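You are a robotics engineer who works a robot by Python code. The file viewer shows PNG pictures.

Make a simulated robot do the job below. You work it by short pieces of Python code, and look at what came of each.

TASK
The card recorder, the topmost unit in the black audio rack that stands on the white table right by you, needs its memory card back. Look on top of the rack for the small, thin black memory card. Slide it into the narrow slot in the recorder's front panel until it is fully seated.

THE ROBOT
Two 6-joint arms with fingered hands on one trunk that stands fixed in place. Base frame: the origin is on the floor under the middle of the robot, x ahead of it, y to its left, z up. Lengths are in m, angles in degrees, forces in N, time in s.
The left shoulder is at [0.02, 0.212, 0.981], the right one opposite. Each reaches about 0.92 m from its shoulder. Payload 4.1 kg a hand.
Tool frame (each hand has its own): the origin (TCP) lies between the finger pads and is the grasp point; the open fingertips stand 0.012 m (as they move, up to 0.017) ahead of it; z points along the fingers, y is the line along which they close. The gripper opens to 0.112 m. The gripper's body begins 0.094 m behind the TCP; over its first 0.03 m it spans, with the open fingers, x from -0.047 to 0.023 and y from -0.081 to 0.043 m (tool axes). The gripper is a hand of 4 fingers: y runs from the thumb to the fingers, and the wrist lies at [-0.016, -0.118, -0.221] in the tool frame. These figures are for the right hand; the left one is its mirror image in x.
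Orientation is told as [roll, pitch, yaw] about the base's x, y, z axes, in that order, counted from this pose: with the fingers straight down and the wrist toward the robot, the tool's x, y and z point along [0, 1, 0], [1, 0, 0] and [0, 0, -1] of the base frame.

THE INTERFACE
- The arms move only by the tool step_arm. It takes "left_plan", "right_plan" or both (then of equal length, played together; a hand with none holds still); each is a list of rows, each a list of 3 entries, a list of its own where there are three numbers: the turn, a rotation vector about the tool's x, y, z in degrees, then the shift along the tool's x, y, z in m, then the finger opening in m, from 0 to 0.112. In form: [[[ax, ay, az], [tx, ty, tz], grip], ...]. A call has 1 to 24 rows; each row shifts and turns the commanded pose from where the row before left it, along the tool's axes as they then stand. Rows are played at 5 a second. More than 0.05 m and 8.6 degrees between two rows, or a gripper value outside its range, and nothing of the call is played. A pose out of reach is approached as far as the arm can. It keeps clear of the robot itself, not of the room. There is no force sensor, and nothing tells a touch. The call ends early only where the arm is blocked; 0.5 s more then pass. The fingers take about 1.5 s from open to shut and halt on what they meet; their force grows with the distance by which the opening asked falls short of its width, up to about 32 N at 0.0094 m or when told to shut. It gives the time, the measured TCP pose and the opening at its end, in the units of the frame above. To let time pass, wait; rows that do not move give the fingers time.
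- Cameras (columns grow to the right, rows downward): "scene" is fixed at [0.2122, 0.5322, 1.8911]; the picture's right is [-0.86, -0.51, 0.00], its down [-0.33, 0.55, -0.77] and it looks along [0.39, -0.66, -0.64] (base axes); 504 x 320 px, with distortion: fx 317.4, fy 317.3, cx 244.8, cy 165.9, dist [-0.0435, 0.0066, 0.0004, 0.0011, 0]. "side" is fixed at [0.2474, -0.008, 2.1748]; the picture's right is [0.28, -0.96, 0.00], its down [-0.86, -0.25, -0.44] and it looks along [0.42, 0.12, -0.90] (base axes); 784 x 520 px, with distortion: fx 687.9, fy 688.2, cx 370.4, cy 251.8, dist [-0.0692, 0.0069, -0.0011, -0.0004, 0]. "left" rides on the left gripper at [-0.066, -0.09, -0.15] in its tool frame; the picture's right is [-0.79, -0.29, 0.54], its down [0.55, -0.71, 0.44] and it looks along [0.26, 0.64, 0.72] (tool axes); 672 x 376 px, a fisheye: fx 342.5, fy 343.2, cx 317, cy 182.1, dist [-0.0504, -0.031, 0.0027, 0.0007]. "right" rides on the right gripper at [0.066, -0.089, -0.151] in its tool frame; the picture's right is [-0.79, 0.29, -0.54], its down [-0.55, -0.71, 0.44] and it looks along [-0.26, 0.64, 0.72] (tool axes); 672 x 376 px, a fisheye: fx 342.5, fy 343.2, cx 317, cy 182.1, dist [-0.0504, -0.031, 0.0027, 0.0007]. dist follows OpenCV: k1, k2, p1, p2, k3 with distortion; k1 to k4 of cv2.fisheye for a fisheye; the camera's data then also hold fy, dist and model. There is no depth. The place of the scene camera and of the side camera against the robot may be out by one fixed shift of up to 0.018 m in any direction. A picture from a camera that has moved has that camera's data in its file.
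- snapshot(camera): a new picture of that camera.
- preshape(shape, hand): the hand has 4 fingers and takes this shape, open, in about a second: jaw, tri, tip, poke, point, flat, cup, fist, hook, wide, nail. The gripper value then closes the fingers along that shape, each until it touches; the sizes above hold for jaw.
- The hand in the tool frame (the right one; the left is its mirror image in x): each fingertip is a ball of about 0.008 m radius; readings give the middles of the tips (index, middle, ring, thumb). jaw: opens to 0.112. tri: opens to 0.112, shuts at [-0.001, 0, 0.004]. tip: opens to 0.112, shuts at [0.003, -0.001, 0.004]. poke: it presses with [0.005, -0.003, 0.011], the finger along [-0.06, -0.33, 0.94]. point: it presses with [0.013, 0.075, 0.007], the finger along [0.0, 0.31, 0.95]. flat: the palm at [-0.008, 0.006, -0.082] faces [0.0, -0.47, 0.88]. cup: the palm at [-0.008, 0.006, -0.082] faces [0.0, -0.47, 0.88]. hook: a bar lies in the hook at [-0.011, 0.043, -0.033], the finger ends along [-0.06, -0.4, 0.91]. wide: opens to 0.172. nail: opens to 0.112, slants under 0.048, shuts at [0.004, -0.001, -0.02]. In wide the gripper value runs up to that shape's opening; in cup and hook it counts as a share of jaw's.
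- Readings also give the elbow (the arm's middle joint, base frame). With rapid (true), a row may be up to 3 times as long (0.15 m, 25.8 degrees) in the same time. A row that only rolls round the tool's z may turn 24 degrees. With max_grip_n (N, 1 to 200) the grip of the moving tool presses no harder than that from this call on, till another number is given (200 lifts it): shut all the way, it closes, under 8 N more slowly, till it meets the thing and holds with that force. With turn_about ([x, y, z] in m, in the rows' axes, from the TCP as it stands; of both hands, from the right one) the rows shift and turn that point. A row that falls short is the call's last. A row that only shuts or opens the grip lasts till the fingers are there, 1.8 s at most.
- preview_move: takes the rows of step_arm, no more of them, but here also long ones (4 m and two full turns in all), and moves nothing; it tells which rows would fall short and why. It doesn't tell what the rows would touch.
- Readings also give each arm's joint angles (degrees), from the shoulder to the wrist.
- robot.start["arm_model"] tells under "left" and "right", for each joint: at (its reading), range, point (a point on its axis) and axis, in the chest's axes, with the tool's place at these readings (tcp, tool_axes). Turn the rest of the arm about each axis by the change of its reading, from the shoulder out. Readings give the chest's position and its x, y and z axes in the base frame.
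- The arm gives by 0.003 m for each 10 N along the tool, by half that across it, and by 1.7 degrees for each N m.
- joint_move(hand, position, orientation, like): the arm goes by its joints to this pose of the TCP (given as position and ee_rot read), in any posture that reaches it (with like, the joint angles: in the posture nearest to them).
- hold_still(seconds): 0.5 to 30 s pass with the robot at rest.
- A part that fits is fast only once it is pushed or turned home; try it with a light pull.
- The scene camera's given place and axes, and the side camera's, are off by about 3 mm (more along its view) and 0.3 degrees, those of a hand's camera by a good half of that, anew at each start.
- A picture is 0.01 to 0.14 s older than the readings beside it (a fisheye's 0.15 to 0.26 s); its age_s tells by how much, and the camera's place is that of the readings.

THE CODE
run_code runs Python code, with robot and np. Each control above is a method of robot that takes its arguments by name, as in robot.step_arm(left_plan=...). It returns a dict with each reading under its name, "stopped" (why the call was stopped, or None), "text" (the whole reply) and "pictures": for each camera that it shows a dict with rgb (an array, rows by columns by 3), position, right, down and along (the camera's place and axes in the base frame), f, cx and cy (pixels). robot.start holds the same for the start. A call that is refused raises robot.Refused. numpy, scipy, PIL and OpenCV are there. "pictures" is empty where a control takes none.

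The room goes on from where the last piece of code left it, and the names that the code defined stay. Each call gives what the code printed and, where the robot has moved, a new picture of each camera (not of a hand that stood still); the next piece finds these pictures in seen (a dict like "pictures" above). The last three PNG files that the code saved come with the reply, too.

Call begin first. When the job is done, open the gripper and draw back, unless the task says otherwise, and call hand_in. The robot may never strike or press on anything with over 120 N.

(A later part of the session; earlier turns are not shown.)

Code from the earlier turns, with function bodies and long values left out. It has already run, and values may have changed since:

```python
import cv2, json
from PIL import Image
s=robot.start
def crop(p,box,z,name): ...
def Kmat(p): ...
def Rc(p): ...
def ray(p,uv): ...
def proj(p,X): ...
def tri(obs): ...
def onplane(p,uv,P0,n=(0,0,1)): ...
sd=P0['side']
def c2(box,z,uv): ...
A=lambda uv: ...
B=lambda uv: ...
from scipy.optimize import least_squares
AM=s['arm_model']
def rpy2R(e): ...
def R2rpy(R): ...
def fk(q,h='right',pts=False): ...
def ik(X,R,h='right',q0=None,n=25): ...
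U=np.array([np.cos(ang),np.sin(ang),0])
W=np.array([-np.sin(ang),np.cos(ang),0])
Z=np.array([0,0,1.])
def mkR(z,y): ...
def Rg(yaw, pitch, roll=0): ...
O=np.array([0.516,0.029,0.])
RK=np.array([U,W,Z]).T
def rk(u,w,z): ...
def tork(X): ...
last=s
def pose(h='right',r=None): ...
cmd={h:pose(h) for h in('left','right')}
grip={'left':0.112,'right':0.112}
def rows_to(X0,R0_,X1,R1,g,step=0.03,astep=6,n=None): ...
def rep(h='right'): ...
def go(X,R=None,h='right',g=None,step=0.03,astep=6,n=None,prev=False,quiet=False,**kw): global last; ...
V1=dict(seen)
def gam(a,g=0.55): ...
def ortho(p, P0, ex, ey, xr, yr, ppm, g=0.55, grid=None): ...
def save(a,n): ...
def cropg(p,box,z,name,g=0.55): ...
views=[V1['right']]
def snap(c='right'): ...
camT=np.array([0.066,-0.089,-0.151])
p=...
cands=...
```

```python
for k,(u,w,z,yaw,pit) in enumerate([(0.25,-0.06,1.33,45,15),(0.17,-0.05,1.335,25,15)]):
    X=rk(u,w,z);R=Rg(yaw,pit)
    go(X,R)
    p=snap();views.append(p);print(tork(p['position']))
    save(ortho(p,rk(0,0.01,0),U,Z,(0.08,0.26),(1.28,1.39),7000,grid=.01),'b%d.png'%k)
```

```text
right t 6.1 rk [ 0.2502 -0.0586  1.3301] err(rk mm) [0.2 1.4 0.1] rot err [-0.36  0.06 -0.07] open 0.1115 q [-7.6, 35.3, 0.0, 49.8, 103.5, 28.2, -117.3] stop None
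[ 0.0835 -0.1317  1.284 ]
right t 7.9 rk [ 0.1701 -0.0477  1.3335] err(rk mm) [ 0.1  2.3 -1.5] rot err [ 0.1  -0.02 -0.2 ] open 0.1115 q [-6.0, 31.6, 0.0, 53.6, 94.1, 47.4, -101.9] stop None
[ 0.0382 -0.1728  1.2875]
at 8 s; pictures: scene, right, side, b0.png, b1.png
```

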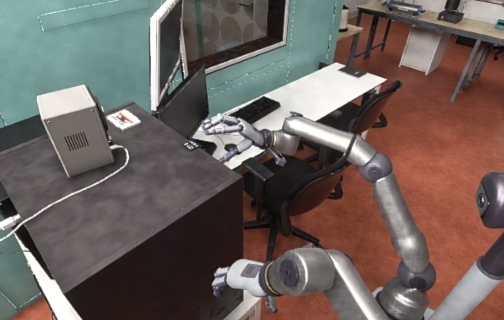

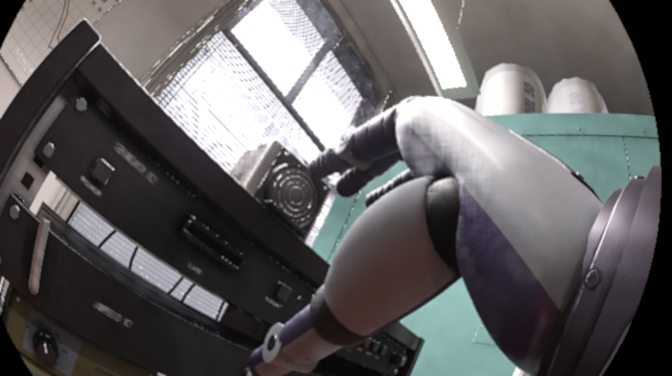

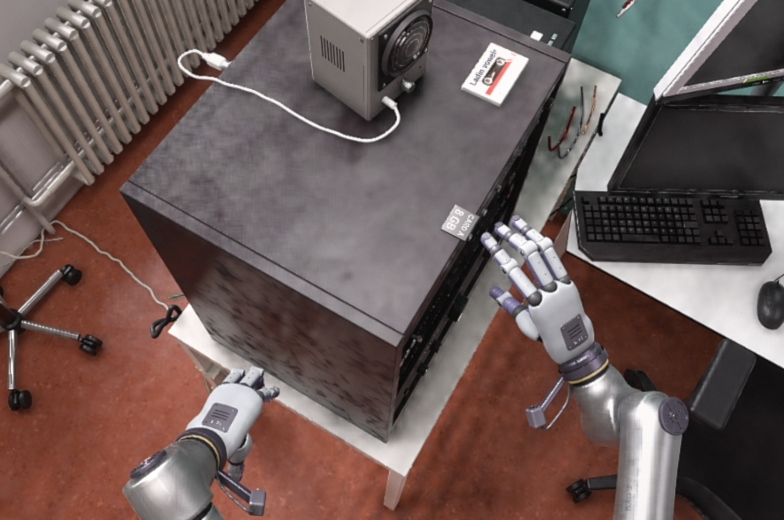

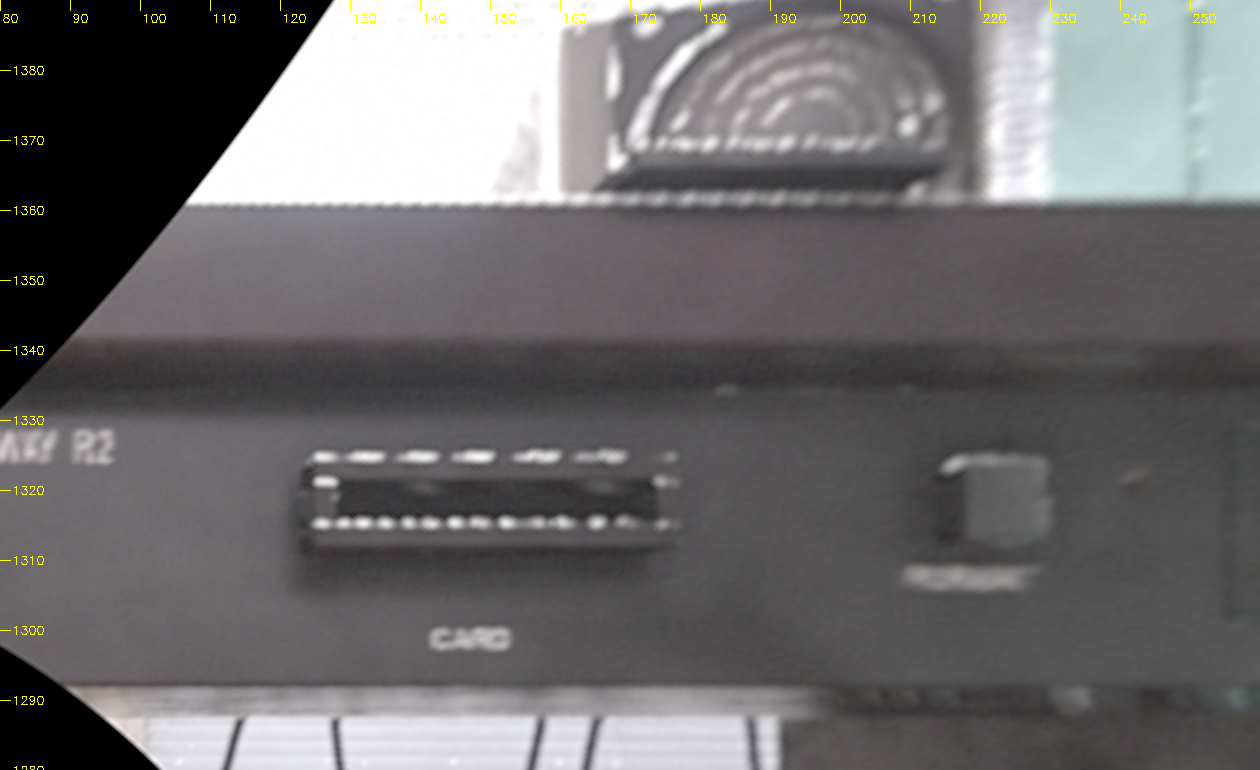

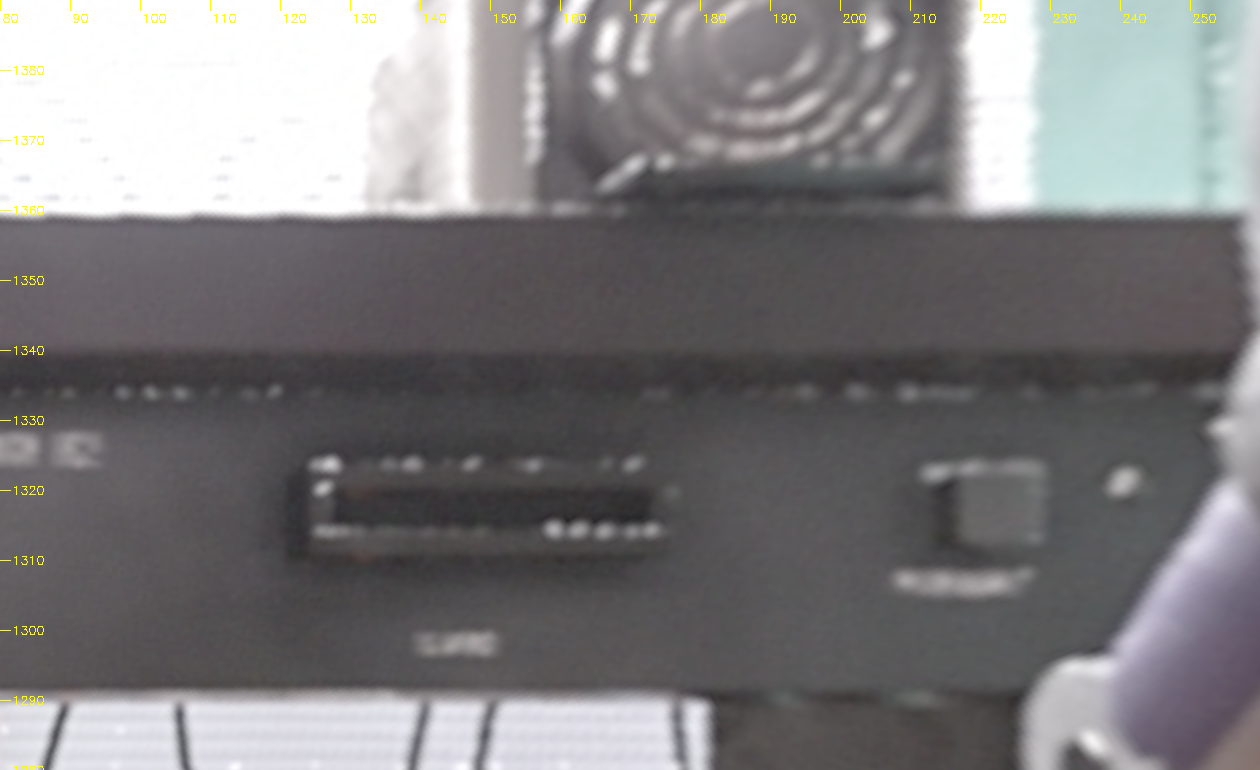

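```python
go(rk(0.16,-0.10,1.36),Rg(35,0))
def tips(h='right'): return np.array(last[h+'_fingertips'])
def setg(g,h='right',**kw):
    global last
    last=robot.step_arm(**{h+'_plan':[[[0,0,0],[0,0,0],float(g)]]},**kw);grip[h]=g
    return last
pics={}
for sh in ('tip','tri'):
    last=robot.preshape(shape=sh,hand='right');print(sh,last['right_opening'],tips().tolist())
    for g in (0.06,0.03,0.015,0.004):
        setg(g);print(g,last['right_opening'],tips().tolist())
    pics[sh]=(snap(),robot.snapshot(camera='side')['pictures']['side'],robot.snapshot(camera='scene')['pictures']['scene'])
    setg(0.06)
save(np.vstack([gam(pics[k][0]['rgb'],.8) for k in pics]),'a.png')
save(cv2.resize(np.hstack([pics[k][1]['rgb'][200:420,470:650] for k in pics]),None,fx=3.5,fy=3.5,interpolation=cv2.INTER_CUBIC),'b.png')
save(cv2.resize(np.hstack([pics[k][2]['rgb'][90:190,190:310] for k in pics]),None,fx=5,fy=5,interpolation=cv2.INTER_CUBIC),'c.png')
```

```text
right t 9.6 rk [ 0.1612 -0.0988  1.3608] err(rk mm) [1.2 1.2 0.8] rot err [-0.3  -0.05 -0.2 ] open 0.1115 q [-0.8, 25.5, 0.0, 73.0, 124.4, 56.3, -134.6] stop None
tip 0.1118 [[0.0115, 0.0635, 0.0039], [-0.0115, -0.0133, -0.0339], [-0.0273, -0.0187, -0.0375], [0.0007, -0.064, 0.001]]
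0.06 0.0592 [[0.0083, 0.037, 0.0051], [-0.0105, -0.0159, -0.0346], [-0.0271, -0.0206, -0.0453], [-0.0007, -0.0395, 0.0025]]
0.03 0.0267 [[0.0081, 0.019, 0.004], [-0.0111, -0.0171, -0.0355], [-0.0269, -0.0212, -0.0456], [-0.0004, -0.021, 0.0024]]
0.015 0.0153 [[0.0064, 0.0135, 0.0042], [-0.0111, -0.0171, -0.0355], [-0.0274, -0.0222, -0.0459], [0.0014, -0.0146, 0.0033]]
0.004 0.007 [[0.0059, 0.0044, 0.0021], [-0.0101, -0.0158, -0.0371], [-0.0269, -0.0219, -0.0484], [0.0021, -0.0081, 0.0025]]
tri 0.1055 [[0.0119, 0.0614, 0.004], [-0.011, 0.0589, 0.0062], [-0.0265, -0.0213, -0.0451], [-0.0005, -0.0637, 0.0027]]
0.06 0.0606 [[0.0105, 0.0376, 0.0054], [-0.0103, 0.0374, 0.0044], [-0.0265, -0.0213, -0.0451], [0.0001, -0.0386, 0.0024]]
0.03 0.0294 [[0.0081, 0.0233, 0.0045], [-0.0106, 0.0232, 0.0042], [-0.0277, -0.0209, -0.0455], [-0.0001, -0.0236, 0.0027]]
0.015 0.0162 [[0.0076, 0.0132, 0.0041], [-0.0111, 0.0123, 0.0026], [-0.0266, -0.0222, -0.0474], [0.0011, -0.0106, 0.0018]]
0.004 0.0029 [[0.0069, 0.0087, 0.0042], [-0.0112, 0.0083, 0.0044], [-0.0271, -0.0221, -0.0463], [-0.0008, -0.0084, 0.0036]]
at 26 s; pictures: scene, right, side, a.png, b.png, c.png
```

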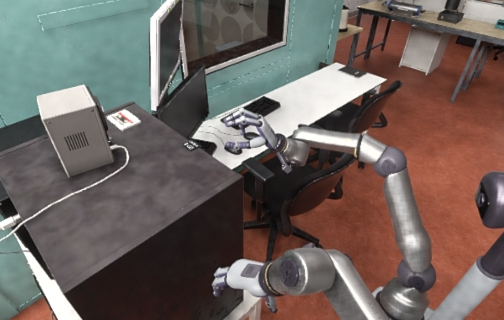

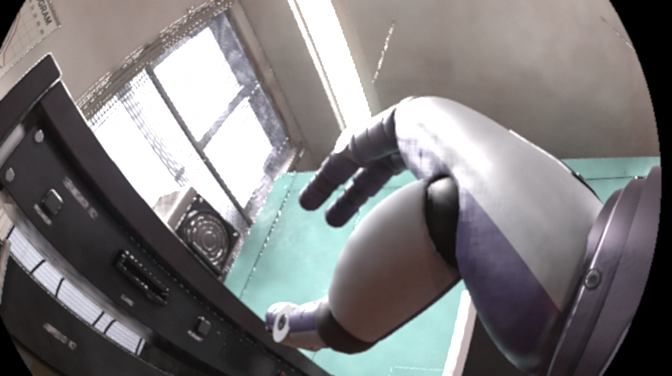

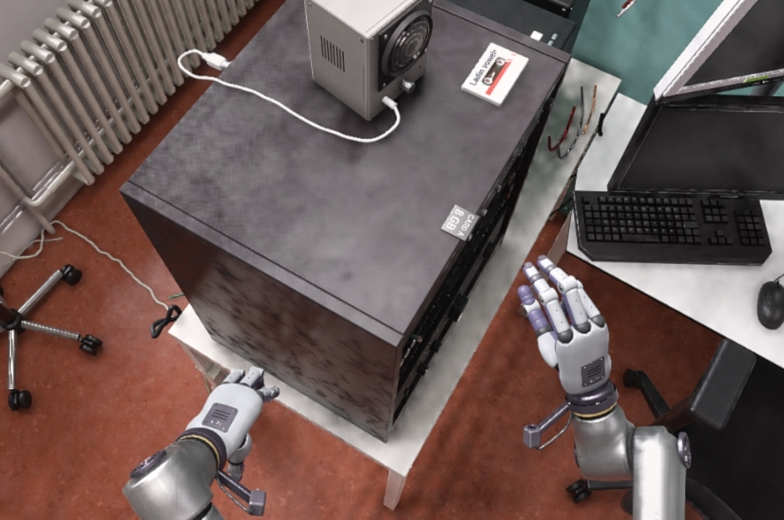

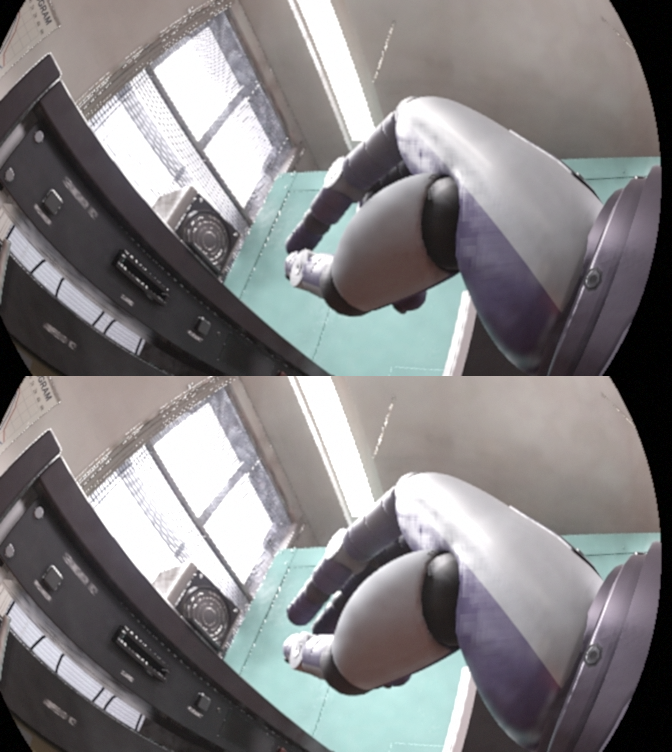

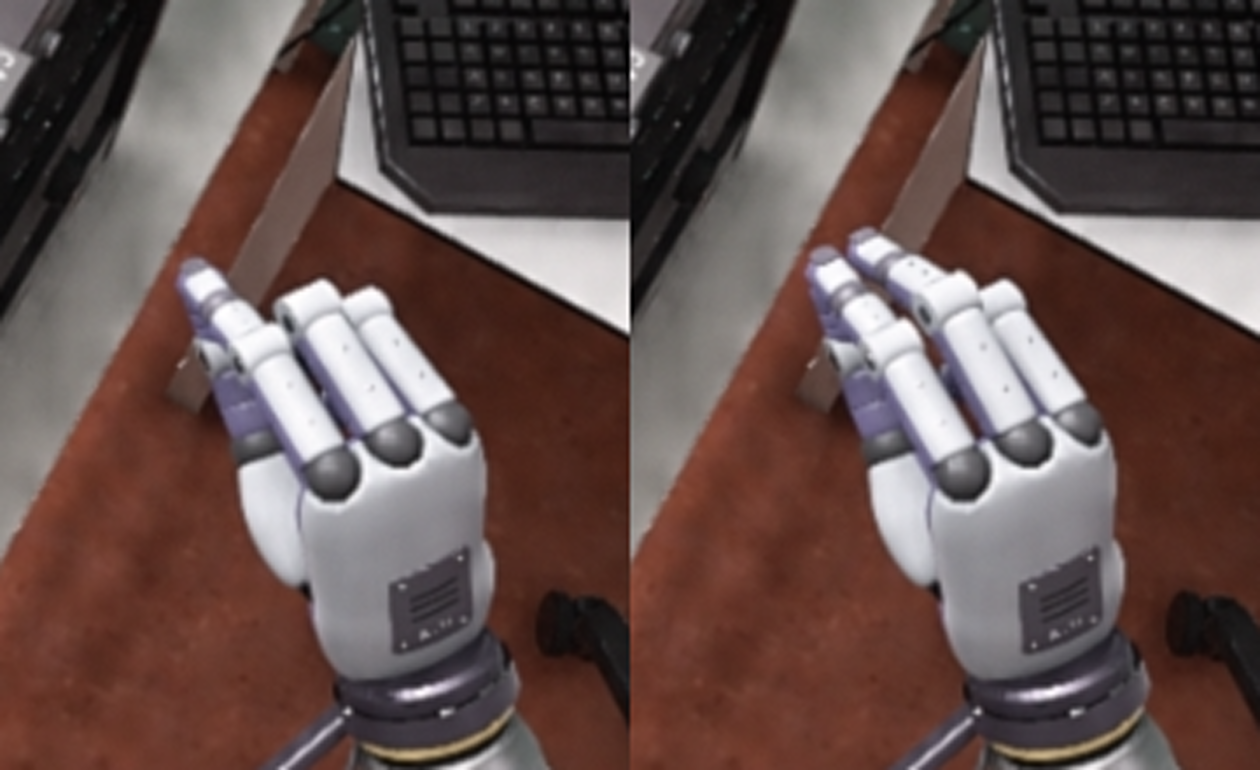

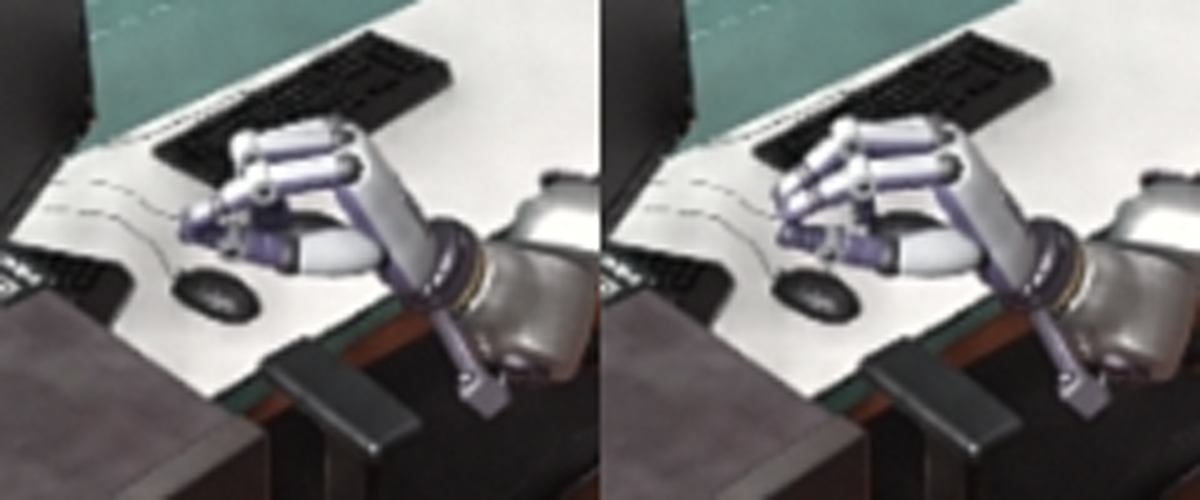

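```python
pl=s['pictures']['left'];Xl,Rl=pose('left',s)
camL_t=Rl.T@(pl['position']-Xl);camL_R=Rl.T@Rc(pl);print(camL_t,camL_R.T)
def camat(X,R,t=camL_t,Rr=camL_R,base=pl):
    p=dict(base);p['position']=X+R@t;M=R@Rr;p['right'],p['down'],p['along']=M.T;return p
def rackdist(P):
    q=(np.atleast_2d(P)-O)@RK
    lo=np.array([-0.005,0,0.7]);hi=np.array([0.535,0.45,1.365])
    d=np.maximum(np.maximum(lo-q,q-hi),0);return np.linalg.norm(d,axis=1)
boxL=np.array([[x,y,z] for x in(-0.031,0.052) for y in(-0.057,0.045) for z in(-0.142,-0.08,-0.013)])
def armpts(q,h):
    X,R,P=fk(q,h,True)
    seg=[P[1],P[3],P[4],P[5],P[6],X+R@np.array([0,-0.05,-0.13])]
    return X,R,np.vstack([np.linspace(a,b,5) for a,b in zip(seg[:-1],seg[1:])])
qR=ik(rk(0.185,-0.005,1.365),Rg(28,0),q0=last['right_joint angles'])[0];print(qR)
XR,RR_,PR=armpts(qR,'right');PR=np.vstack([PR,XR+RR_@camT,XR])
idx=[0,1,3,4,5,6];rg=np.array(AM['left']['range'])
def searchL(Cdes,Ts,n=30,seed=0):
    rng=np.random.default_rng(seed);res=[]
    def f(v):
        q=np.zeros(7);q[idx]=v;X,R,P=armpts(q,'left');p=camat(X,R)
        uv=proj(p,Ts)
        r=[(tork(p['position'])-Cdes)*[30,60,60]]
        r.append(np.maximum(0,410-uv[:,0])/20);r.append(np.maximum(0,uv[:,0]-590)/20)
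        r.append(np.maximum(0,45-uv[:,1])/20);r.append(np.maximum(0,uv[:,1]-300)/20)
        B_=X+boxL@R.T
        r.append(np.maximum(0,0.04-rackdist(B_))*200);r.append(np.maximum(0,0.10-rackdist(P))*200)
        r.append(np.maximum(0,0.05-rackdist(p['position']))*200)
        D=np.linalg.norm(np.vstack([P,B_,p['position']])[:,None]-PR[None],axis=2).min(1)
        r.append(np.maximum(0,0.12-D)*100)
        return np.concatenate(r)
    for k in range(n):
        r=least_squares(f,rng.uniform(rg[idx,0]+10,rg[idx,1]-10),bounds=(rg[idx,0]+8,rg[idx,1]-8),max_nfev=40)
        q=np.zeros(7);q[idx]=r.x;res.append((r.cost,q))
    res.sort(key=lambda a:a[0]);return res
Ts=np.array([rk(0.185,0,1.365),rk(0.153,0.012,1.318)])
resL=searchL(np.array([-0.04,-0.04,1.37]),Ts)
for c,q in resL[:10]:
    X,R,P=fk(q,'left',True);p=camat(X,R)
    print(round(c,2),q.round(0),'tcp',tork(X).round(2),'cam',tork(p['position']).round(3),'z',(R[:,2]@RK).round(2),'y',(R[:,1]@RK).round(2),proj(p,Ts).round(0).tolist())
```

```text
[-0.0662 -0.0881 -0.1513] [[-0.7918 -0.2865  0.5394]
 [ 0.5542 -0.7083  0.4373]
 [ 0.2568  0.6453  0.7196]]
[  -8.0562   39.6798    0.       50.1207  118.1025   50.0589 -123.1722]
0.0 [-48.  30.   0.  50.  79. -25. 145.] tcp [ 0.1  -0.05  1.5 ] cam [-0.04 -0.04  1.37] z [0.7  0.54 0.48] y [ 0.63 -0.77 -0.06] [[533.0, 96.0], [590.0, 53.0]]
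0.0 [-49.  30.   0.  50.  70. -31. 159.] tcp [ 0.09 -0.03  1.5 ] cam [-0.04 -0.04  1.37] z [0.64 0.62 0.44] y [ 0.67 -0.74  0.07] [[528.0, 77.0], [590.0, 45.0]]
0.0 [ -42.   29.    0.   72. -132.   43.   15.] tcp [0.09 0.01 1.49] cam [-0.04 -0.04  1.37] z [0.59 0.74 0.31] y [ 0.74 -0.66  0.16] [[494.0, 66.0], [566.0, 45.0]]
0.0 [-49.  30.   0.  51.  73. -27. 152.] tcp [ 0.1  -0.04  1.5 ] cam [-0.04 -0.04  1.37] z [0.67 0.57 0.48] y [ 0.65 -0.76 -0.01] [[532.0, 85.0], [590.0, 45.0]]
0.0 [ -41.   28.    0.   71. -130.   25.   13.] tcp [ 0.11 -0.04  1.48] cam [-0.04 -0.04  1.37] z [0.78 0.55 0.28] y [ 0.57 -0.82  0.03] [[522.0, 155.0], [590.0, 125.0]]
0.0 [-40.  30.   0.  45. 125. -20. 121.] tcp [ 0.12 -0.04  1.47] cam [-0.041 -0.04   1.37 ] z [0.84 0.51 0.18] y [ 0.5  -0.86  0.07] [[518.0, 196.0], [590.0, 172.0]]
0.0 [-41.  30.   0.  45. 118. -21. 125.] tcp [ 0.12 -0.04  1.47] cam [-0.041 -0.04   1.37 ] z [0.83 0.52 0.21] y [ 0.52 -0.85  0.06] [[520.0, 183.0], [591.0, 158.0]]
0.0 [-39.  30.   0.  45. 130. -19. 116.] tcp [ 0.12 -0.05  1.47] cam [-0.043 -0.04   1.37 ] z [0.86 0.48 0.17] y [ 0.48 -0.87  0.06] [[519.0, 205.0], [590.0, 181.0]]
0.04 [-38.  29.   0.  49. 142. -16. 108.] tcp [ 0.11 -0.05  1.46] cam [-0.049 -0.039  1.37 ] z [0.89 0.43 0.13] y [ 0.42 -0.9   0.08] [[521.0, 230.0], [591.0, 209.0]]
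0.18 [ -49.   25.    0.   56.   65.  -52. -164.] tcp [0.05 0.07 1.48] cam [-0.058 -0.041  1.372] z [0.53 0.85 0.03] y [ 0.67 -0.45  0.59] [[525.0, 44.0], [594.0, 68.0]]
at 26 s; pictures: none, as the robot has not moved
```

```python
def searchL(Cdes,Ts,n=30,seed=0,q0=None,wt=(30,60,60),side=0.045):
    rng=np.random.default_rng(seed);res=[]
    so=np.array(sd['position']);sdv=rk(0.16,0,1.36)-so;sdv/=np.linalg.norm(sdv)
    def f(v):
        q=np.zeros(7);q[idx]=v;X,R,P=armpts(q,'left');p=camat(X,R)
        uv=proj(p,Ts)
        r=[(tork(p['position'])-Cdes)*np.array(wt)]
        r.append(np.maximum(0,410-uv[:,0])/20);r.append(np.maximum(0,uv[:,0]-570)/20)
        r.append(np.maximum(0,55-uv[:,1])/20);r.append(np.maximum(0,uv[:,1]-300)/20)
        B_=X+boxL@R.T
        r.append(np.maximum(0,0.04-rackdist(B_))*200);r.append(np.maximum(0,0.10-rackdist(P))*200)
        r.append(np.maximum(0,0.05-rackdist(p['position']))*200)
        D=np.linalg.norm(np.vstack([P,B_,p['position']])[:,None]-PR[None],axis=2).min(1)
        r.append(np.maximum(0,0.12-D)*100)
        r.append(np.maximum(0,side-np.linalg.norm(np.cross(B_-so,sdv),axis=1))*200)
        return np.concatenate(r)
    for k in range(n):
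        v0=rng.uniform(rg[idx,0]+10,rg[idx,1]-10) if q0 is None else np.clip(np.array(q0)[idx]+rng.normal(0,3,6),rg[idx,0]+9,rg[idx,1]-9)
        r=least_squares(f,v0,bounds=(rg[idx,0]+8,rg[idx,1]-8),max_nfev=40)
        q=np.zeros(7);q[idx]=r.x;res.append((r.cost,q))
    res.sort(key=lambda a:a[0])
    for c,q in res[:8]:
        X,R,P=fk(q,'left',True);p=camat(X,R)
        print(round(c,2),q.round(0),'tcp',tork(X).round(2),'cam',tork(p['position']).round(3),'z',(R[:,2]@RK).round(2),'y',(R[:,1]@RK).round(2),proj(p,Ts).round(0).tolist())
    return res
resL=searchL(np.array([-0.05,-0.035,1.36]),Ts,n=40)
```

```text
0.0 [-49.  28.   0.  56.  70. -29. 157.] tcp [ 0.09 -0.03  1.49] cam [-0.05  -0.035  1.36 ] z [0.67 0.58 0.46] y [ 0.66 -0.76 -0.01] [[512.0, 93.0], [570.0, 55.0]]
0.0 [-49.  28.   0.  56.  70. -30. 157.] tcp [ 0.09 -0.03  1.49] cam [-0.051 -0.035  1.36 ] z [0.67 0.58 0.46] y [ 0.66 -0.76 -0.01] [[512.0, 93.0], [570.0, 55.0]]
0.0 [-49.  28.   0.  56.  70. -30. 157.] tcp [ 0.09 -0.03  1.49] cam [-0.051 -0.035  1.36 ] z [0.67 0.58 0.46] y [ 0.66 -0.76 -0.01] [[512.0, 93.0], [570.0, 55.0]]
0.0 [-49.  28.   0.  56.  72. -29. 156.] tcp [ 0.09 -0.03  1.49] cam [-0.051 -0.035  1.361] z [0.68 0.58 0.45] y [ 0.65 -0.76 -0.01] [[512.0, 96.0], [570.0, 59.0]]
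0.14 [-42.  25.   0.  53. 111. -20. 133.] tcp [ 0.09 -0.04  1.46] cam [-0.066 -0.035  1.364] z [0.84 0.51 0.2 ] y [ 0.51 -0.86  0.06] [[507.0, 186.0], [571.0, 163.0]]
0.21 [-40.  24.   0.  55. 125. -17. 127.] tcp [ 0.09 -0.04  1.46] cam [-0.069 -0.036  1.364] z [0.88 0.46 0.13] y [ 0.45 -0.89  0.12] [[507.0, 217.0], [572.0, 201.0]]
0.24 [-39.  24.   0.  56. 132. -15. 122.] tcp [ 0.09 -0.04  1.46] cam [-0.071 -0.037  1.364] z [0.9  0.43 0.1 ] y [ 0.42 -0.9   0.14] [[506.0, 233.0], [572.0, 219.0]]
0.32 [ -50.   22.    0.   63.   65.  -51. -162.] tcp [0.04 0.06 1.47] cam [-0.075 -0.037  1.362] z [0.58 0.82 0.03] y [ 0.66 -0.49  0.57] [[509.0, 54.0], [574.0, 72.0]]
at 26 s; pictures: none, as the robot has not moved
```

```python
resL=searchL(np.array([-0.06,-0.035,1.36]),Ts,n=6,q0=[-42,29,0,72,-132,43,15],side=0.035)
qL=resL[0][1];q0=np.array(last['left_joint angles'])
boxJ=np.array([[x,y,z] for x in(-0.031,0.052) for y in(-0.073,0.081) for z in(-0.142,-0.08,0.012)]+[camL_t.tolist()])
def chk(qs,n=12,box=boxJ):
    for a,b in zip(qs[:-1],qs[1:]):
        for t in np.linspace(0,1,n):
            q=a+(b-a)*t;X,R,P=armpts(q,'left')
            print(round(t,2),tork(X).round(2),'hand',rackdist(X+box@R.T).min().round(3),'arm',rackdist(P).min().round(3))
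chk([q0,qL])
```

```text
0.0 [ -41.   25.    0.   80. -140.   36.   15.] tcp [ 0.08 -0.03  1.48] cam [-0.06  -0.035  1.36 ] z [0.69 0.61 0.4 ] y [ 0.66 -0.75  0.  ] [[500.0, 102.0], [558.0, 68.0]]
0.0 [ -41.   25.    0.   80. -139.   34.   15.] tcp [ 0.08 -0.03  1.48] cam [-0.06  -0.035  1.36 ] z [0.71 0.59 0.39] y [ 0.64 -0.77 -0.01] [[502.0, 112.0], [561.0, 78.0]]
0.0 [ -42.   25.    0.   80. -139.   38.   12.] tcp [ 0.08 -0.03  1.48] cam [-0.06  -0.035  1.36 ] z [0.66 0.62 0.42] y [ 0.69 -0.73 -0.02] [[491.0, 92.0], [549.0, 55.0]]
0.0 [ -42.   25.    0.   80. -139.   38.   12.] tcp [ 0.08 -0.03  1.48] cam [-0.06  -0.035  1.36 ] z [0.66 0.62 0.42] y [ 0.69 -0.73 -0.02] [[491.0, 92.0], [549.0, 55.0]]
0.0 [ -42.   25.    0.   80. -139.   38.   12.] tcp [ 0.08 -0.03  1.48] cam [-0.06  -0.035  1.36 ] z [0.66 0.62 0.42] y [ 0.69 -0.73 -0.02] [[491.0, 91.0], [549.0, 55.0]]
0.0 [ -41.   24.    0.   80. -139.   31.   17.] tcp [ 0.09 -0.03  1.48] cam [-0.06  -0.035  1.36 ] z [0.74 0.57 0.37] y [ 0.61 -0.79 -0.01] [[507.0, 126.0], [567.0, 93.0]]
0.0 [-0.16  0.15  1.18] hand 0.073 arm 0.207
0.09 [-0.13  0.16  1.21] hand 0.038 arm 0.185
0.18 [-0.1   0.17  1.24] hand 0.006 arm 0.163
0.27 [-0.07  0.17  1.27] hand 0.0 arm 0.143
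0.36 [-0.04  0.17  1.3 ] hand 0.0 arm 0.126
0.45 [-0.01  0.16  1.34] hand 0.0 arm 0.112
0.55 [0.01 0.14 1.37] hand 0.005 arm 0.103
0.64 [0.03 0.12 1.4 ] hand 0.012 arm 0.096
0.73 [0.05 0.09 1.43] hand 0.011 arm 0.091
0.82 [0.06 0.05 1.45] hand 0.042 arm 0.087
0.91 [0.07 0.01 1.47] hand 0.05 arm 0.09
1.0 [ 0.08 -0.03  1.48] hand 0.058 arm 0.1
at 26 s; pictures: none, as the robot has not moved
```

```python
q1=np.array([-50,-3,0,100,-95,55,30.])
q2=np.array([-48,10,0,92,-130,45,18.])
chk([q0,q1,q2,qL],n=6)
```

```text
0.0 [-0.16  0.15  1.18] hand 0.073 arm 0.207
0.2 [-0.14  0.16  1.22] hand 0.048 arm 0.199
0.4 [-0.12  0.16  1.27] hand 0.029 arm 0.195
0.6 [-0.1   0.16  1.32] hand 0.016 arm 0.197
0.8 [-0.09  0.15  1.37] hand 0.021 arm 0.207
1.0 [-0.09  0.13  1.43] hand 0.077 arm 0.224
0.0 [-0.09  0.13  1.43] hand 0.077 arm 0.224
0.2 [-0.08  0.11  1.45] hand 0.097 arm 0.216
0.4 [-0.06  0.09  1.47] hand 0.108 arm 0.208
0.6 [-0.05  0.07  1.49] hand 0.109 arm 0.2
0.8 [-0.04  0.05  1.51] hand 0.116 arm 0.191
1.0 [-0.03  0.02  1.52] hand 0.128 arm 0.184
0.0 [-0.03  0.02  1.52] hand 0.128 arm 0.184
0.2 [-0.01  0.01  1.52] hand 0.119 arm 0.166
0.4 [ 0.01 -0.    1.51] hand 0.108 arm 0.148
0.6 [ 0.04 -0.01  1.5 ] hand 0.089 arm 0.13
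0.8 [ 0.06 -0.02  1.49] hand 0.072 arm 0.114
1.0 [ 0.08 -0.03  1.48] hand 0.058 arm 0.1
at 26 s; pictures: none, as the robot has not moved
```

```python
qa=np.array([-45,-20,0,115,-60,63,38.])
q1=np.array([-52,-12,0,106,-100,55,28.])
chk([q0,qa,q1,q2],n=5)
```

```text
0.0 [-0.16  0.15  1.18] hand 0.073 arm 0.207
0.25 [-0.17  0.16  1.2 ] hand 0.083 arm 0.226
0.5 [-0.18  0.17  1.22] hand 0.093 arm 0.245
0.75 [-0.19  0.18  1.23] hand 0.104 arm 0.265
1.0 [-0.21  0.19  1.25] hand 0.116 arm 0.284
0.0 [-0.21  0.19  1.25] hand 0.116 arm 0.284
0.25 [-0.18  0.19  1.3 ] hand 0.095 arm 0.275
0.5 [-0.17  0.19  1.35] hand 0.081 arm 0.272
0.75 [-0.15  0.17  1.4 ] hand 0.09 arm 0.275
1.0 [-0.15  0.15  1.45] hand 0.127 arm 0.283
0.0 [-0.15  0.15  1.45] hand 0.127 arm 0.283
0.25 [-0.12  0.13  1.48] hand 0.134 arm 0.26
0.5 [-0.09  0.1   1.5 ] hand 0.141 arm 0.236
0.75 [-0.06  0.06  1.52] hand 0.131 arm 0.21
1.0 [-0.03  0.02  1.52] hand 0.128 arm 0.184
at 26 s; pictures: none, as the robot has not moved
```

```python
def qrows(qs,h,g):
    rows=[];Xp,Rp=cmd[h]
    for a,b in zip(qs[:-1],qs[1:]):
        n=int(np.ceil(np.abs(b-a).max()/5))
        for t in np.linspace(0,1,n+1)[1:]:
            X,R=fk(a+(b-a)*t,h);rows+=rows_to(Xp,Rp,X,R,g,0.045,8);Xp,Rp=X,R
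    return rows,(Xp,Rp)
def goq(qs,h='left'):
    global last
    qs=[np.array(last[h+'_joint angles'])]+list(qs)
    for a,b in zip(qs[:-1],qs[1:]):
        rows,end=qrows([a,b],h,grip[h])
        for i in range(0,len(rows),24):
            last=robot.step_arm(**{h+'_plan':rows[i:i+24]})
            if last['stopped']:
                print(last['text']);cmd[h]=pose(h);return False
        cmd[h]=end;rep(h)
        if np.abs(np.array(last[h+'_joint angles'])-b).max()>10: print('off joint path');return False
    return True
last=robot.preshape(shape='fist',hand='left');print(last['left_opening'],tips('left'))
goq([qa,q1,q2])
```

```text
0.0001 [[-0.0053 -0.0207 -0.0482]
 [ 0.0105 -0.0223 -0.0396]
 [ 0.0269 -0.0249 -0.0478]
 [-0.0227  0.0221 -0.0201]]
left t 28.4 rk [-0.2049  0.1888  1.2528] err(rk mm) [ 0.6 -0.3  0.8] rot err [ 0.15 -0.22 -0.2 ] open 0.0001 q [-44.9, -20.1, 0.0, 115.1, -60.1, 62.8, 37.8] stop None
left t 30.4 rk [-0.1486  0.1536  1.4534] err(rk mm) [ 0.9 -0.9 -1. ] rot err [0.06 0.02 0.08] open 0.0001 q [-52.0, -11.9, 0.0, 106.0, -100.0, 55.1, 28.1] stop None
left t 32.1 rk [-0.0288  0.0204  1.5229] err(rk mm) [0.3 0.3 0.3] rot err [ 0.1  -0.23  0.07] open 0.0001 q [-48.0, 9.9, 0.0, 92.1, -130.1, 45.0, 18.0] stop None
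at 32 s; pictures: scene, left, side
```

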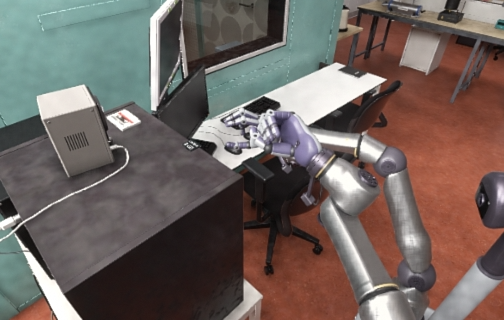

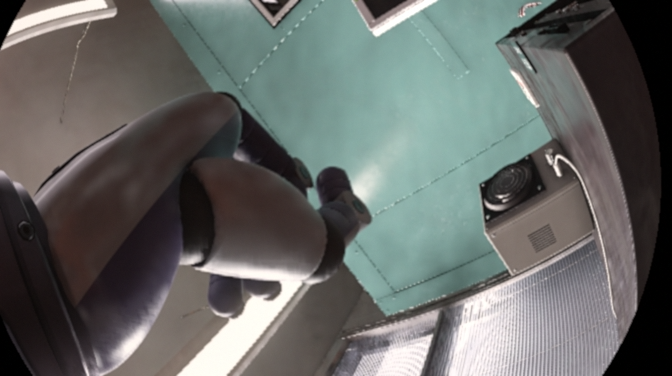

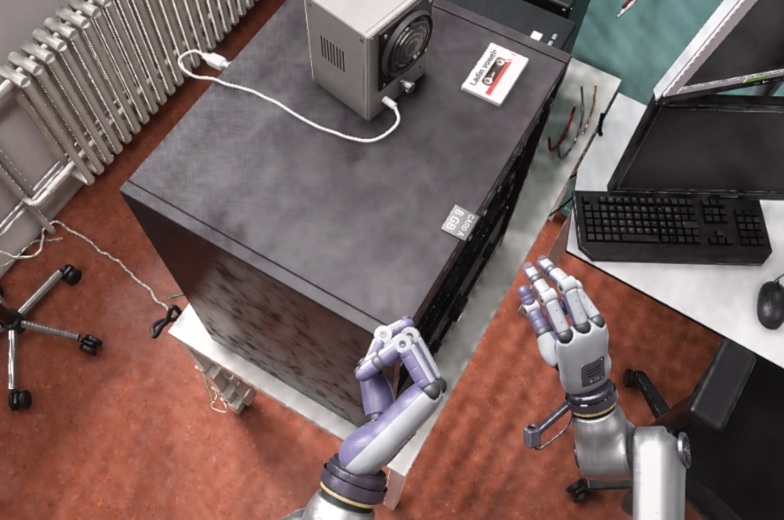

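```python
def virt(p,T,fov=0.12,size=(1000,750),up=Z):
    # virtual upright pinhole looking at T, fov = width in m at T
    d=np.array(T)-p['position'];D=np.linalg.norm(d);d=d/D
    r=np.cross(d,up);r/=np.linalg.norm(r);dn=np.cross(d,r);f=size[0]*D/fov
    v={'position':np.array(p['position']),'right':r,'down':dn,'along':d,'f':f,'fy':f,'cx':(size[0]-1)/2,'cy':(size[1]-1)/2,'dist':np.zeros(5),'model':'radial'}
    xx,yy=np.meshgrid(np.arange(size[0]),np.arange(size[1]))
    P=p['position']+d+((xx-v['cx'])/f)[...,None]*r+((yy-v['cy'])/f)[...,None]*dn
    uv=proj(p,P.reshape(-1,3)).reshape(size[1],size[0],2).astype(np.float32)
    v['rgb']=cv2.remap(p['rgb'],uv[...,0],uv[...,1],cv2.INTER_CUBIC);return v
XL,RL=fk(qL,'left')
LV=[]
print(ik(XL+0.07*Z-0.01*U,RL,'left',q0=qL))
go(XL+0.07*Z-0.01*U,RL,h='left');LV.append(snap('left'))
go(XL,RL,h='left');LV.append(snap('left'))
Tc=rk(0.185,0.005,1.36)
vs=[virt(p,Tc,0.14) for p in LV]
for i,v in enumerate(vs): save(gam(v['rgb']),'v%d.png'%i);print(tork(v['position']))
```

```text
[array([ -45.8482,   28.0784,    0.    ,   63.65  , -119.6815,   31.2709,   -7.8001])]
left t 33.4 rk [ 0.0726 -0.0248  1.5532] err(rk mm) [0.4 2.  1.7] rot err [ 0.08 -0.03  0.06] open 0.0001 q [-45.7, 28.0, 0.0, 63.8, -120.0, 31.2, -7.5] stop None
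left t 35.0 rk [ 0.0822 -0.0254  1.4813] err(rk mm) [-0.   1.3 -0.2] rot err [ 0.07 -0.17 -0.04] open 0.0001 q [-41.1, 24.6, 0.0, 80.1, -140.2, 36.1, 15.8] stop None
[-0.0685 -0.0326  1.431 ]
[-0.0596 -0.0328  1.3619]
at 36 s; pictures: scene, left, side, v0.png, v1.png
```

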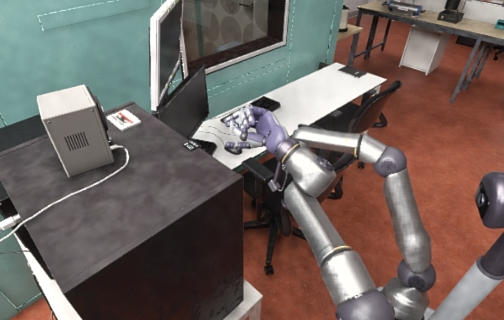

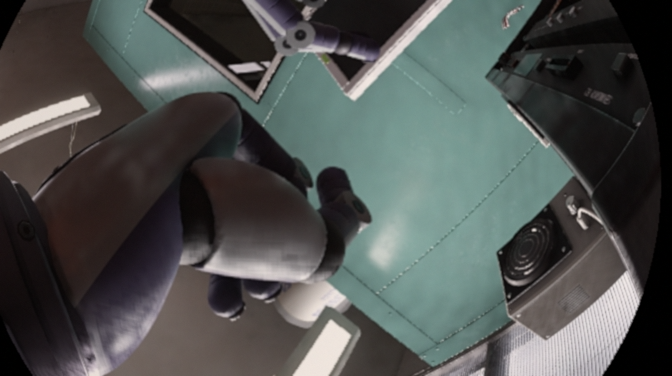

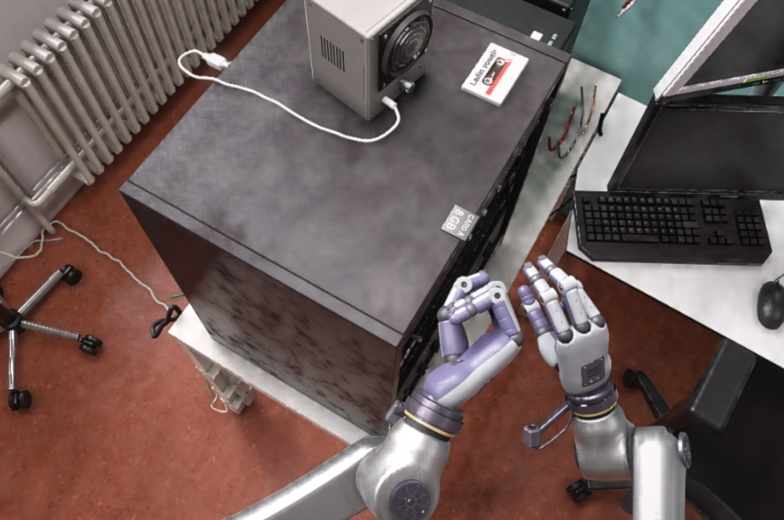

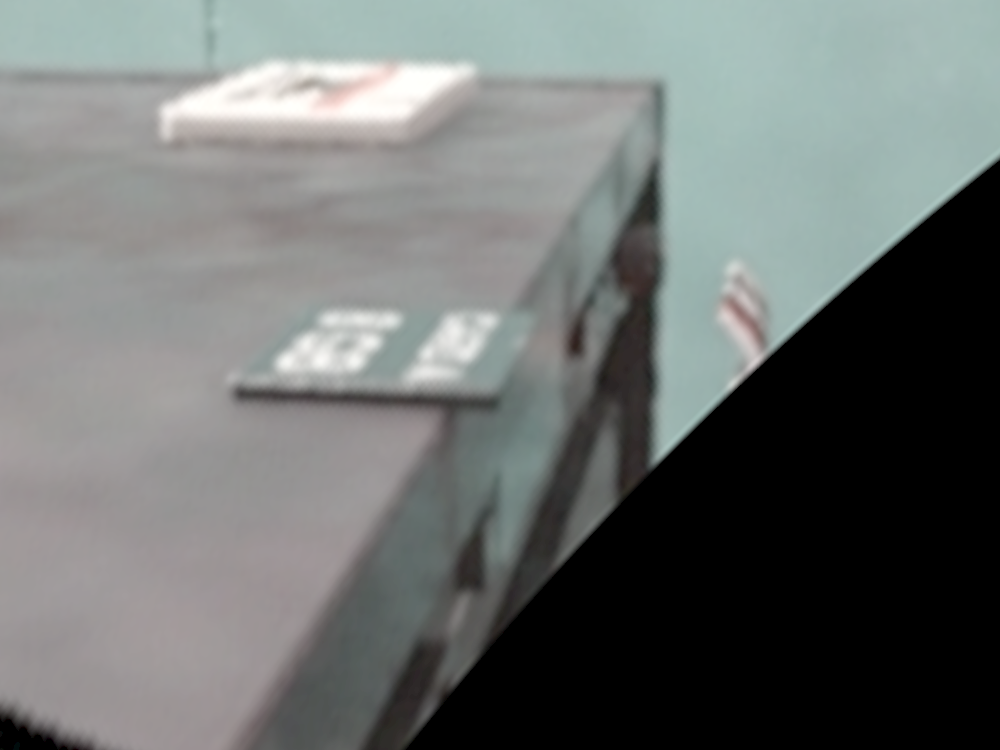

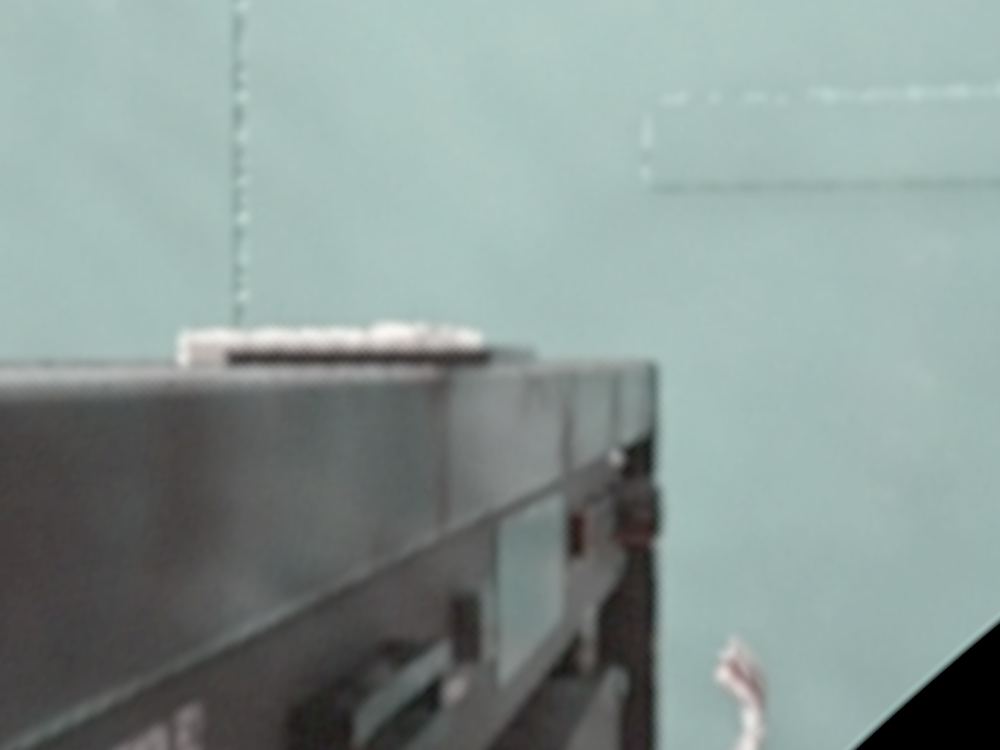

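```python
ZT=1.361
for nm,uv,z in [('rear near',(230,382),ZT+.0033),('front near',(498,388),ZT+.0033),('front far',(538,316),ZT+.0033),('rear far',(300,308),ZT+.0033),('rnb',(236,401),ZT),('fnb',(497,406),ZT),('edge',(447,408),ZT),('edge',(237,750),ZT),('edge',(520,300),ZT),('edge',(600,170),ZT),('corner',(662,84),ZT)]:
    print(nm,tork(onplane(vs[0],uv,[0,0,z])))
print(tork(tri([(vs[0],(236,395)),(vs[1],(228,359))])[0]),tork(tri([(vs[0],(497,400)),(vs[1],(490,358))])[0]))
print('far corner',tork(tri([(vs[0],(662,84)),(vs[1],(657,362))])[0]))
# card front-far bottom corner with right cam
def pix(p,u,z,w=0.01): return proj(p,rk(u,w,z))[0]
X,e=tri([(views[1],pix(views[1],.217,1.3663)),(views[2],pix(views[2],.2155,1.3665)),(vs[0],(538,330))]);print(tork(X),e)
# slot mouth
for nm,a in [('L',[(1,.1265,1.3182),(2,.1282,1.3185),(3,.1278,1.3173)]),('R',[(1,.172,1.3182),(2,.1737,1.3185),(3,.1732,1.3173)])]:
    X,e=tri([(views[i],pix(views[i],u,z)) for i,u,z in a]);print(nm,tork(X),e)
save(ortho(sd,rk(0,0,1.375),U,W,(0.13,0.25),(-0.04,0.06),8000,g=.8,grid=.01),'a.png')
```

```text
rear near [0.1609 0.0368 1.3643]
front near [0.1632 0.002  1.3643]
front far [0.2026 0.0018 1.3643]
rear far [0.2023 0.0379 1.3643]
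rnb [0.1634 0.0368 1.361 ]
fnb [0.1662 0.0025 1.361 ]
edge [0.1643 0.0088 1.361 ]
edge [0.0663 0.0088 1.361 ]
edge [0.2263 0.0078 1.361 ]
edge [0.3558 0.0074 1.361 ]
corner [0.5204 0.0041 1.361 ]
[0.1621 0.0368 1.3622] [0.1645 0.0027 1.3623]
far corner [0.5157 0.0041 1.3616]
[0.2071 0.002  1.3617] [0.0009, 0.0007, 0.0008]
L [0.1292 0.0133 1.3186] [0.0003, 0.0007, 0.0008]
R [0.1755 0.0132 1.3186] [0.0002, 0.0007, 0.0008]
at 36 s; pictures: a.png
```

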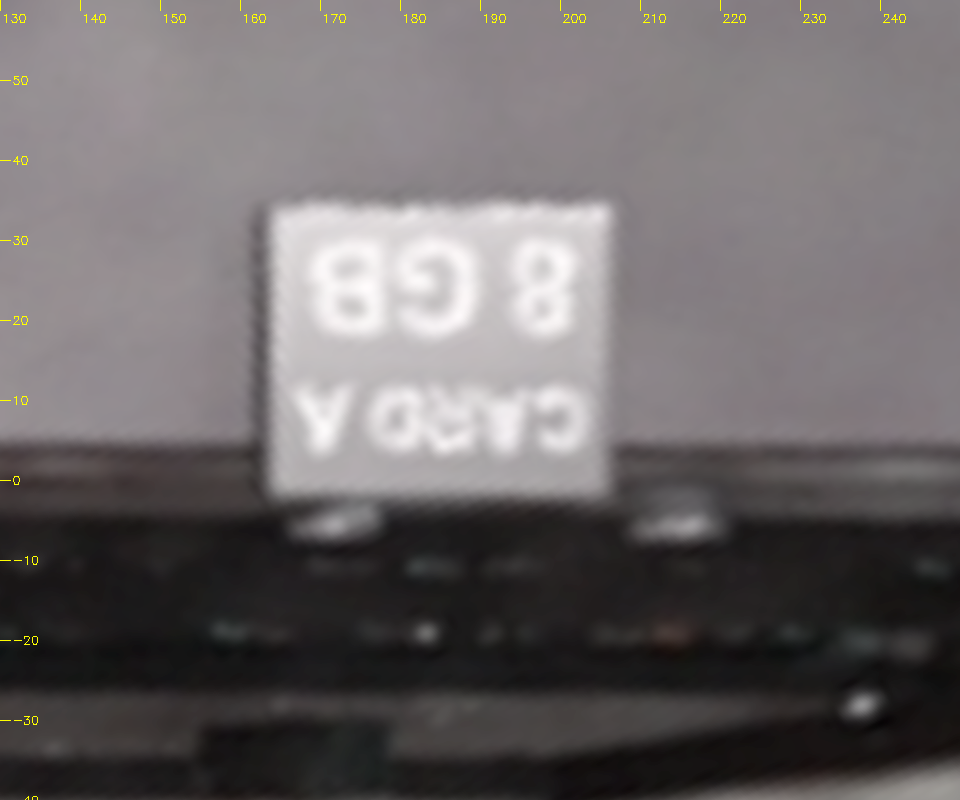

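```python
res2=searchL(np.array([0.02,0.13,1.42]),np.array([rk(0.185,0.038,1.363)]),n=6,q0=qL,side=0.0,wt=(30,30,60))
save(gam(virt(views[2],rk(0.185,0.002,1.363),0.08)['rgb'],.5),'a.png')
```

```text
0.0 [ -18.   37.    0.   34. -114.  -52.  -10.] tcp [0.11 0.   1.52] cam [0.02 0.13 1.42] z [ 0.86 -0.21  0.47] y [-0.08 -0.96 -0.28] [[570.0, 55.0]]
0.0 [ -18.   36.    0.   37. -114.  -53.  -15.] tcp [ 0.1  -0.01  1.52] cam [0.02 0.13 1.42] z [ 0.84 -0.25  0.48] y [-0.09 -0.94 -0.33] [[570.0, 55.0]]
0.0 [ -18.   35.    0.   39. -113.  -53.  -17.] tcp [ 0.1  -0.01  1.51] cam [0.02 0.13 1.42] z [ 0.83 -0.27  0.49] y [-0.09 -0.93 -0.36] [[570.0, 55.0]]
0.0 [ -18.   34.    0.   42. -112.  -52.  -19.] tcp [ 0.1  -0.01  1.51] cam [0.018 0.129 1.419] z [ 0.83 -0.26  0.49] y [-0.08 -0.93 -0.36] [[570.0, 55.0]]
0.01 [ -19.   33.    0.   44. -111.  -51.  -21.] tcp [ 0.1  -0.01  1.51] cam [0.017 0.129 1.419] z [ 0.83 -0.25  0.49] y [-0.08 -0.93 -0.35] [[570.0, 55.0]]
0.01 [ -19.   33.    0.   45. -111.  -51.  -21.] tcp [ 0.1  -0.01  1.52] cam [0.016 0.129 1.419] z [ 0.83 -0.25  0.49] y [-0.07 -0.93 -0.35] [[570.0, 54.0]]
at 36 s; pictures: a.png
```

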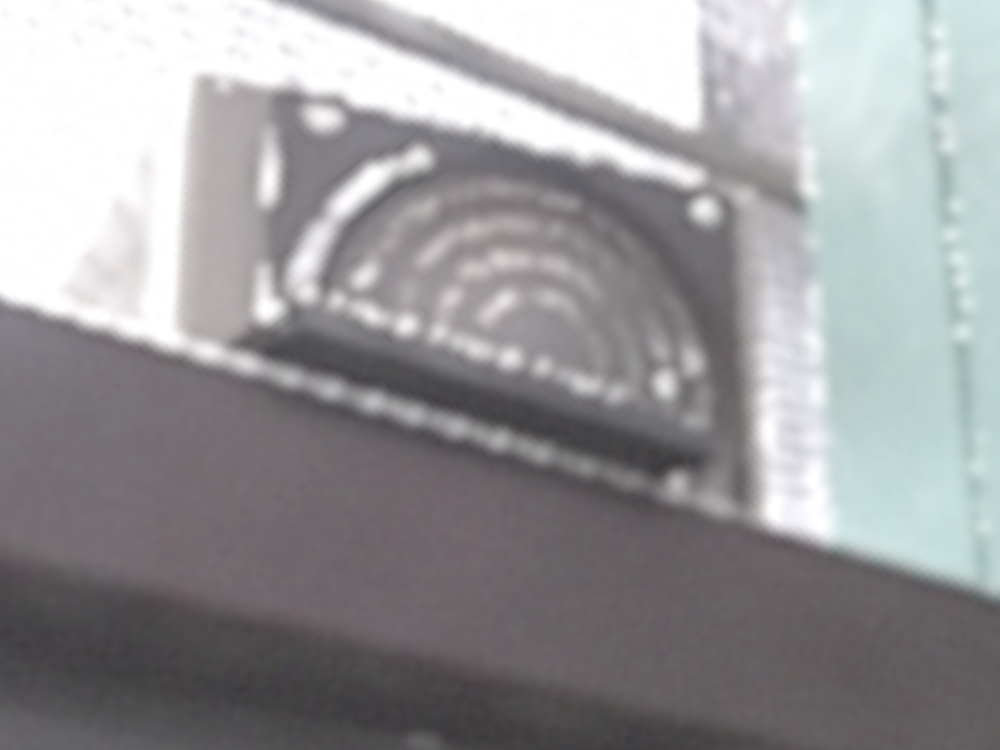

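```python
rg_save=rg.copy();rg[5,0]=4
res2=searchL(np.array([0.0,0.12,1.42]),np.array([rk(0.185,0.038,1.363)]),n=4,q0=qL,side=0.0,wt=(20,30,60))
rg=rg_save
qb=res2[0][1]
boxF=np.vstack([boxL,camL_t])
chk([qL,qb],n=6,box=boxF)
```

```text
0.03 [-29.  38.   0.  19. -14.  25. -63.] tcp [0.15 0.16 1.51] cam [-0.009  0.118  1.419] z [ 0.9   0.42 -0.11] y [ 0.4 -0.7  0.6] [[571.0, 54.0]]
0.04 [-26.  33.   0.  38. -46.  21. -11.] tcp [0.15 0.2  1.46] cam [-0.011  0.116  1.418] z [ 0.81  0.42 -0.4 ] y [ 0.56 -0.39  0.73] [[570.0, 56.0]]
0.13 [ -36.   33.    0.   31.   -5.   30. -114.] tcp [0.13 0.07 1.51] cam [-0.022  0.113  1.417] z [0.92 0.32 0.23] y [ 0.35 -0.94 -0.08] [[483.0, 54.0]]
0.2 [-24.  27.   0.  55. -80.  18.  24.] tcp [0.13 0.2  1.46] cam [-0.021  0.106  1.419] z [ 0.78  0.47 -0.4 ] y [ 0.58 -0.34  0.74] [[573.0, 53.0]]
0.0 [ 0.08 -0.03  1.48] hand 0.061 arm 0.1
0.2 [0.11 0.05 1.48] hand 0.044 arm 0.092
0.4 [0.13 0.11 1.48] hand 0.044 arm 0.105
0.6 [0.14 0.14 1.47] hand 0.045 arm 0.11
0.8 [0.15 0.16 1.48] hand 0.047 arm 0.116
1.0 [0.15 0.16 1.51] hand 0.054 arm 0.127
at 36 s; pictures: none, as the robot has not moved
```

```python
qb=res2[3][1]
def minclear(a,b,box=boxF):
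    m=[]
    for t in np.linspace(0,1,20):
        X,R,P=armpts(a+(b-a)*t,'left');m.append((rackdist(X+box@R.T).min(),rackdist(P).min()))
    return np.min(m,0)
mc=minclear(qL,qb);print(mc)
if mc[0]>0.035 and mc[1]>0.085:
    goq([qb]);pb=snap('left')
    save(gam(virt(pb,rk(0.185,0.02,1.362),0.09)['rgb'],.7),'a.png')
```

```text
[0.0287 0.0781]
at 36 s; pictures: none, as the robot has not moved
```

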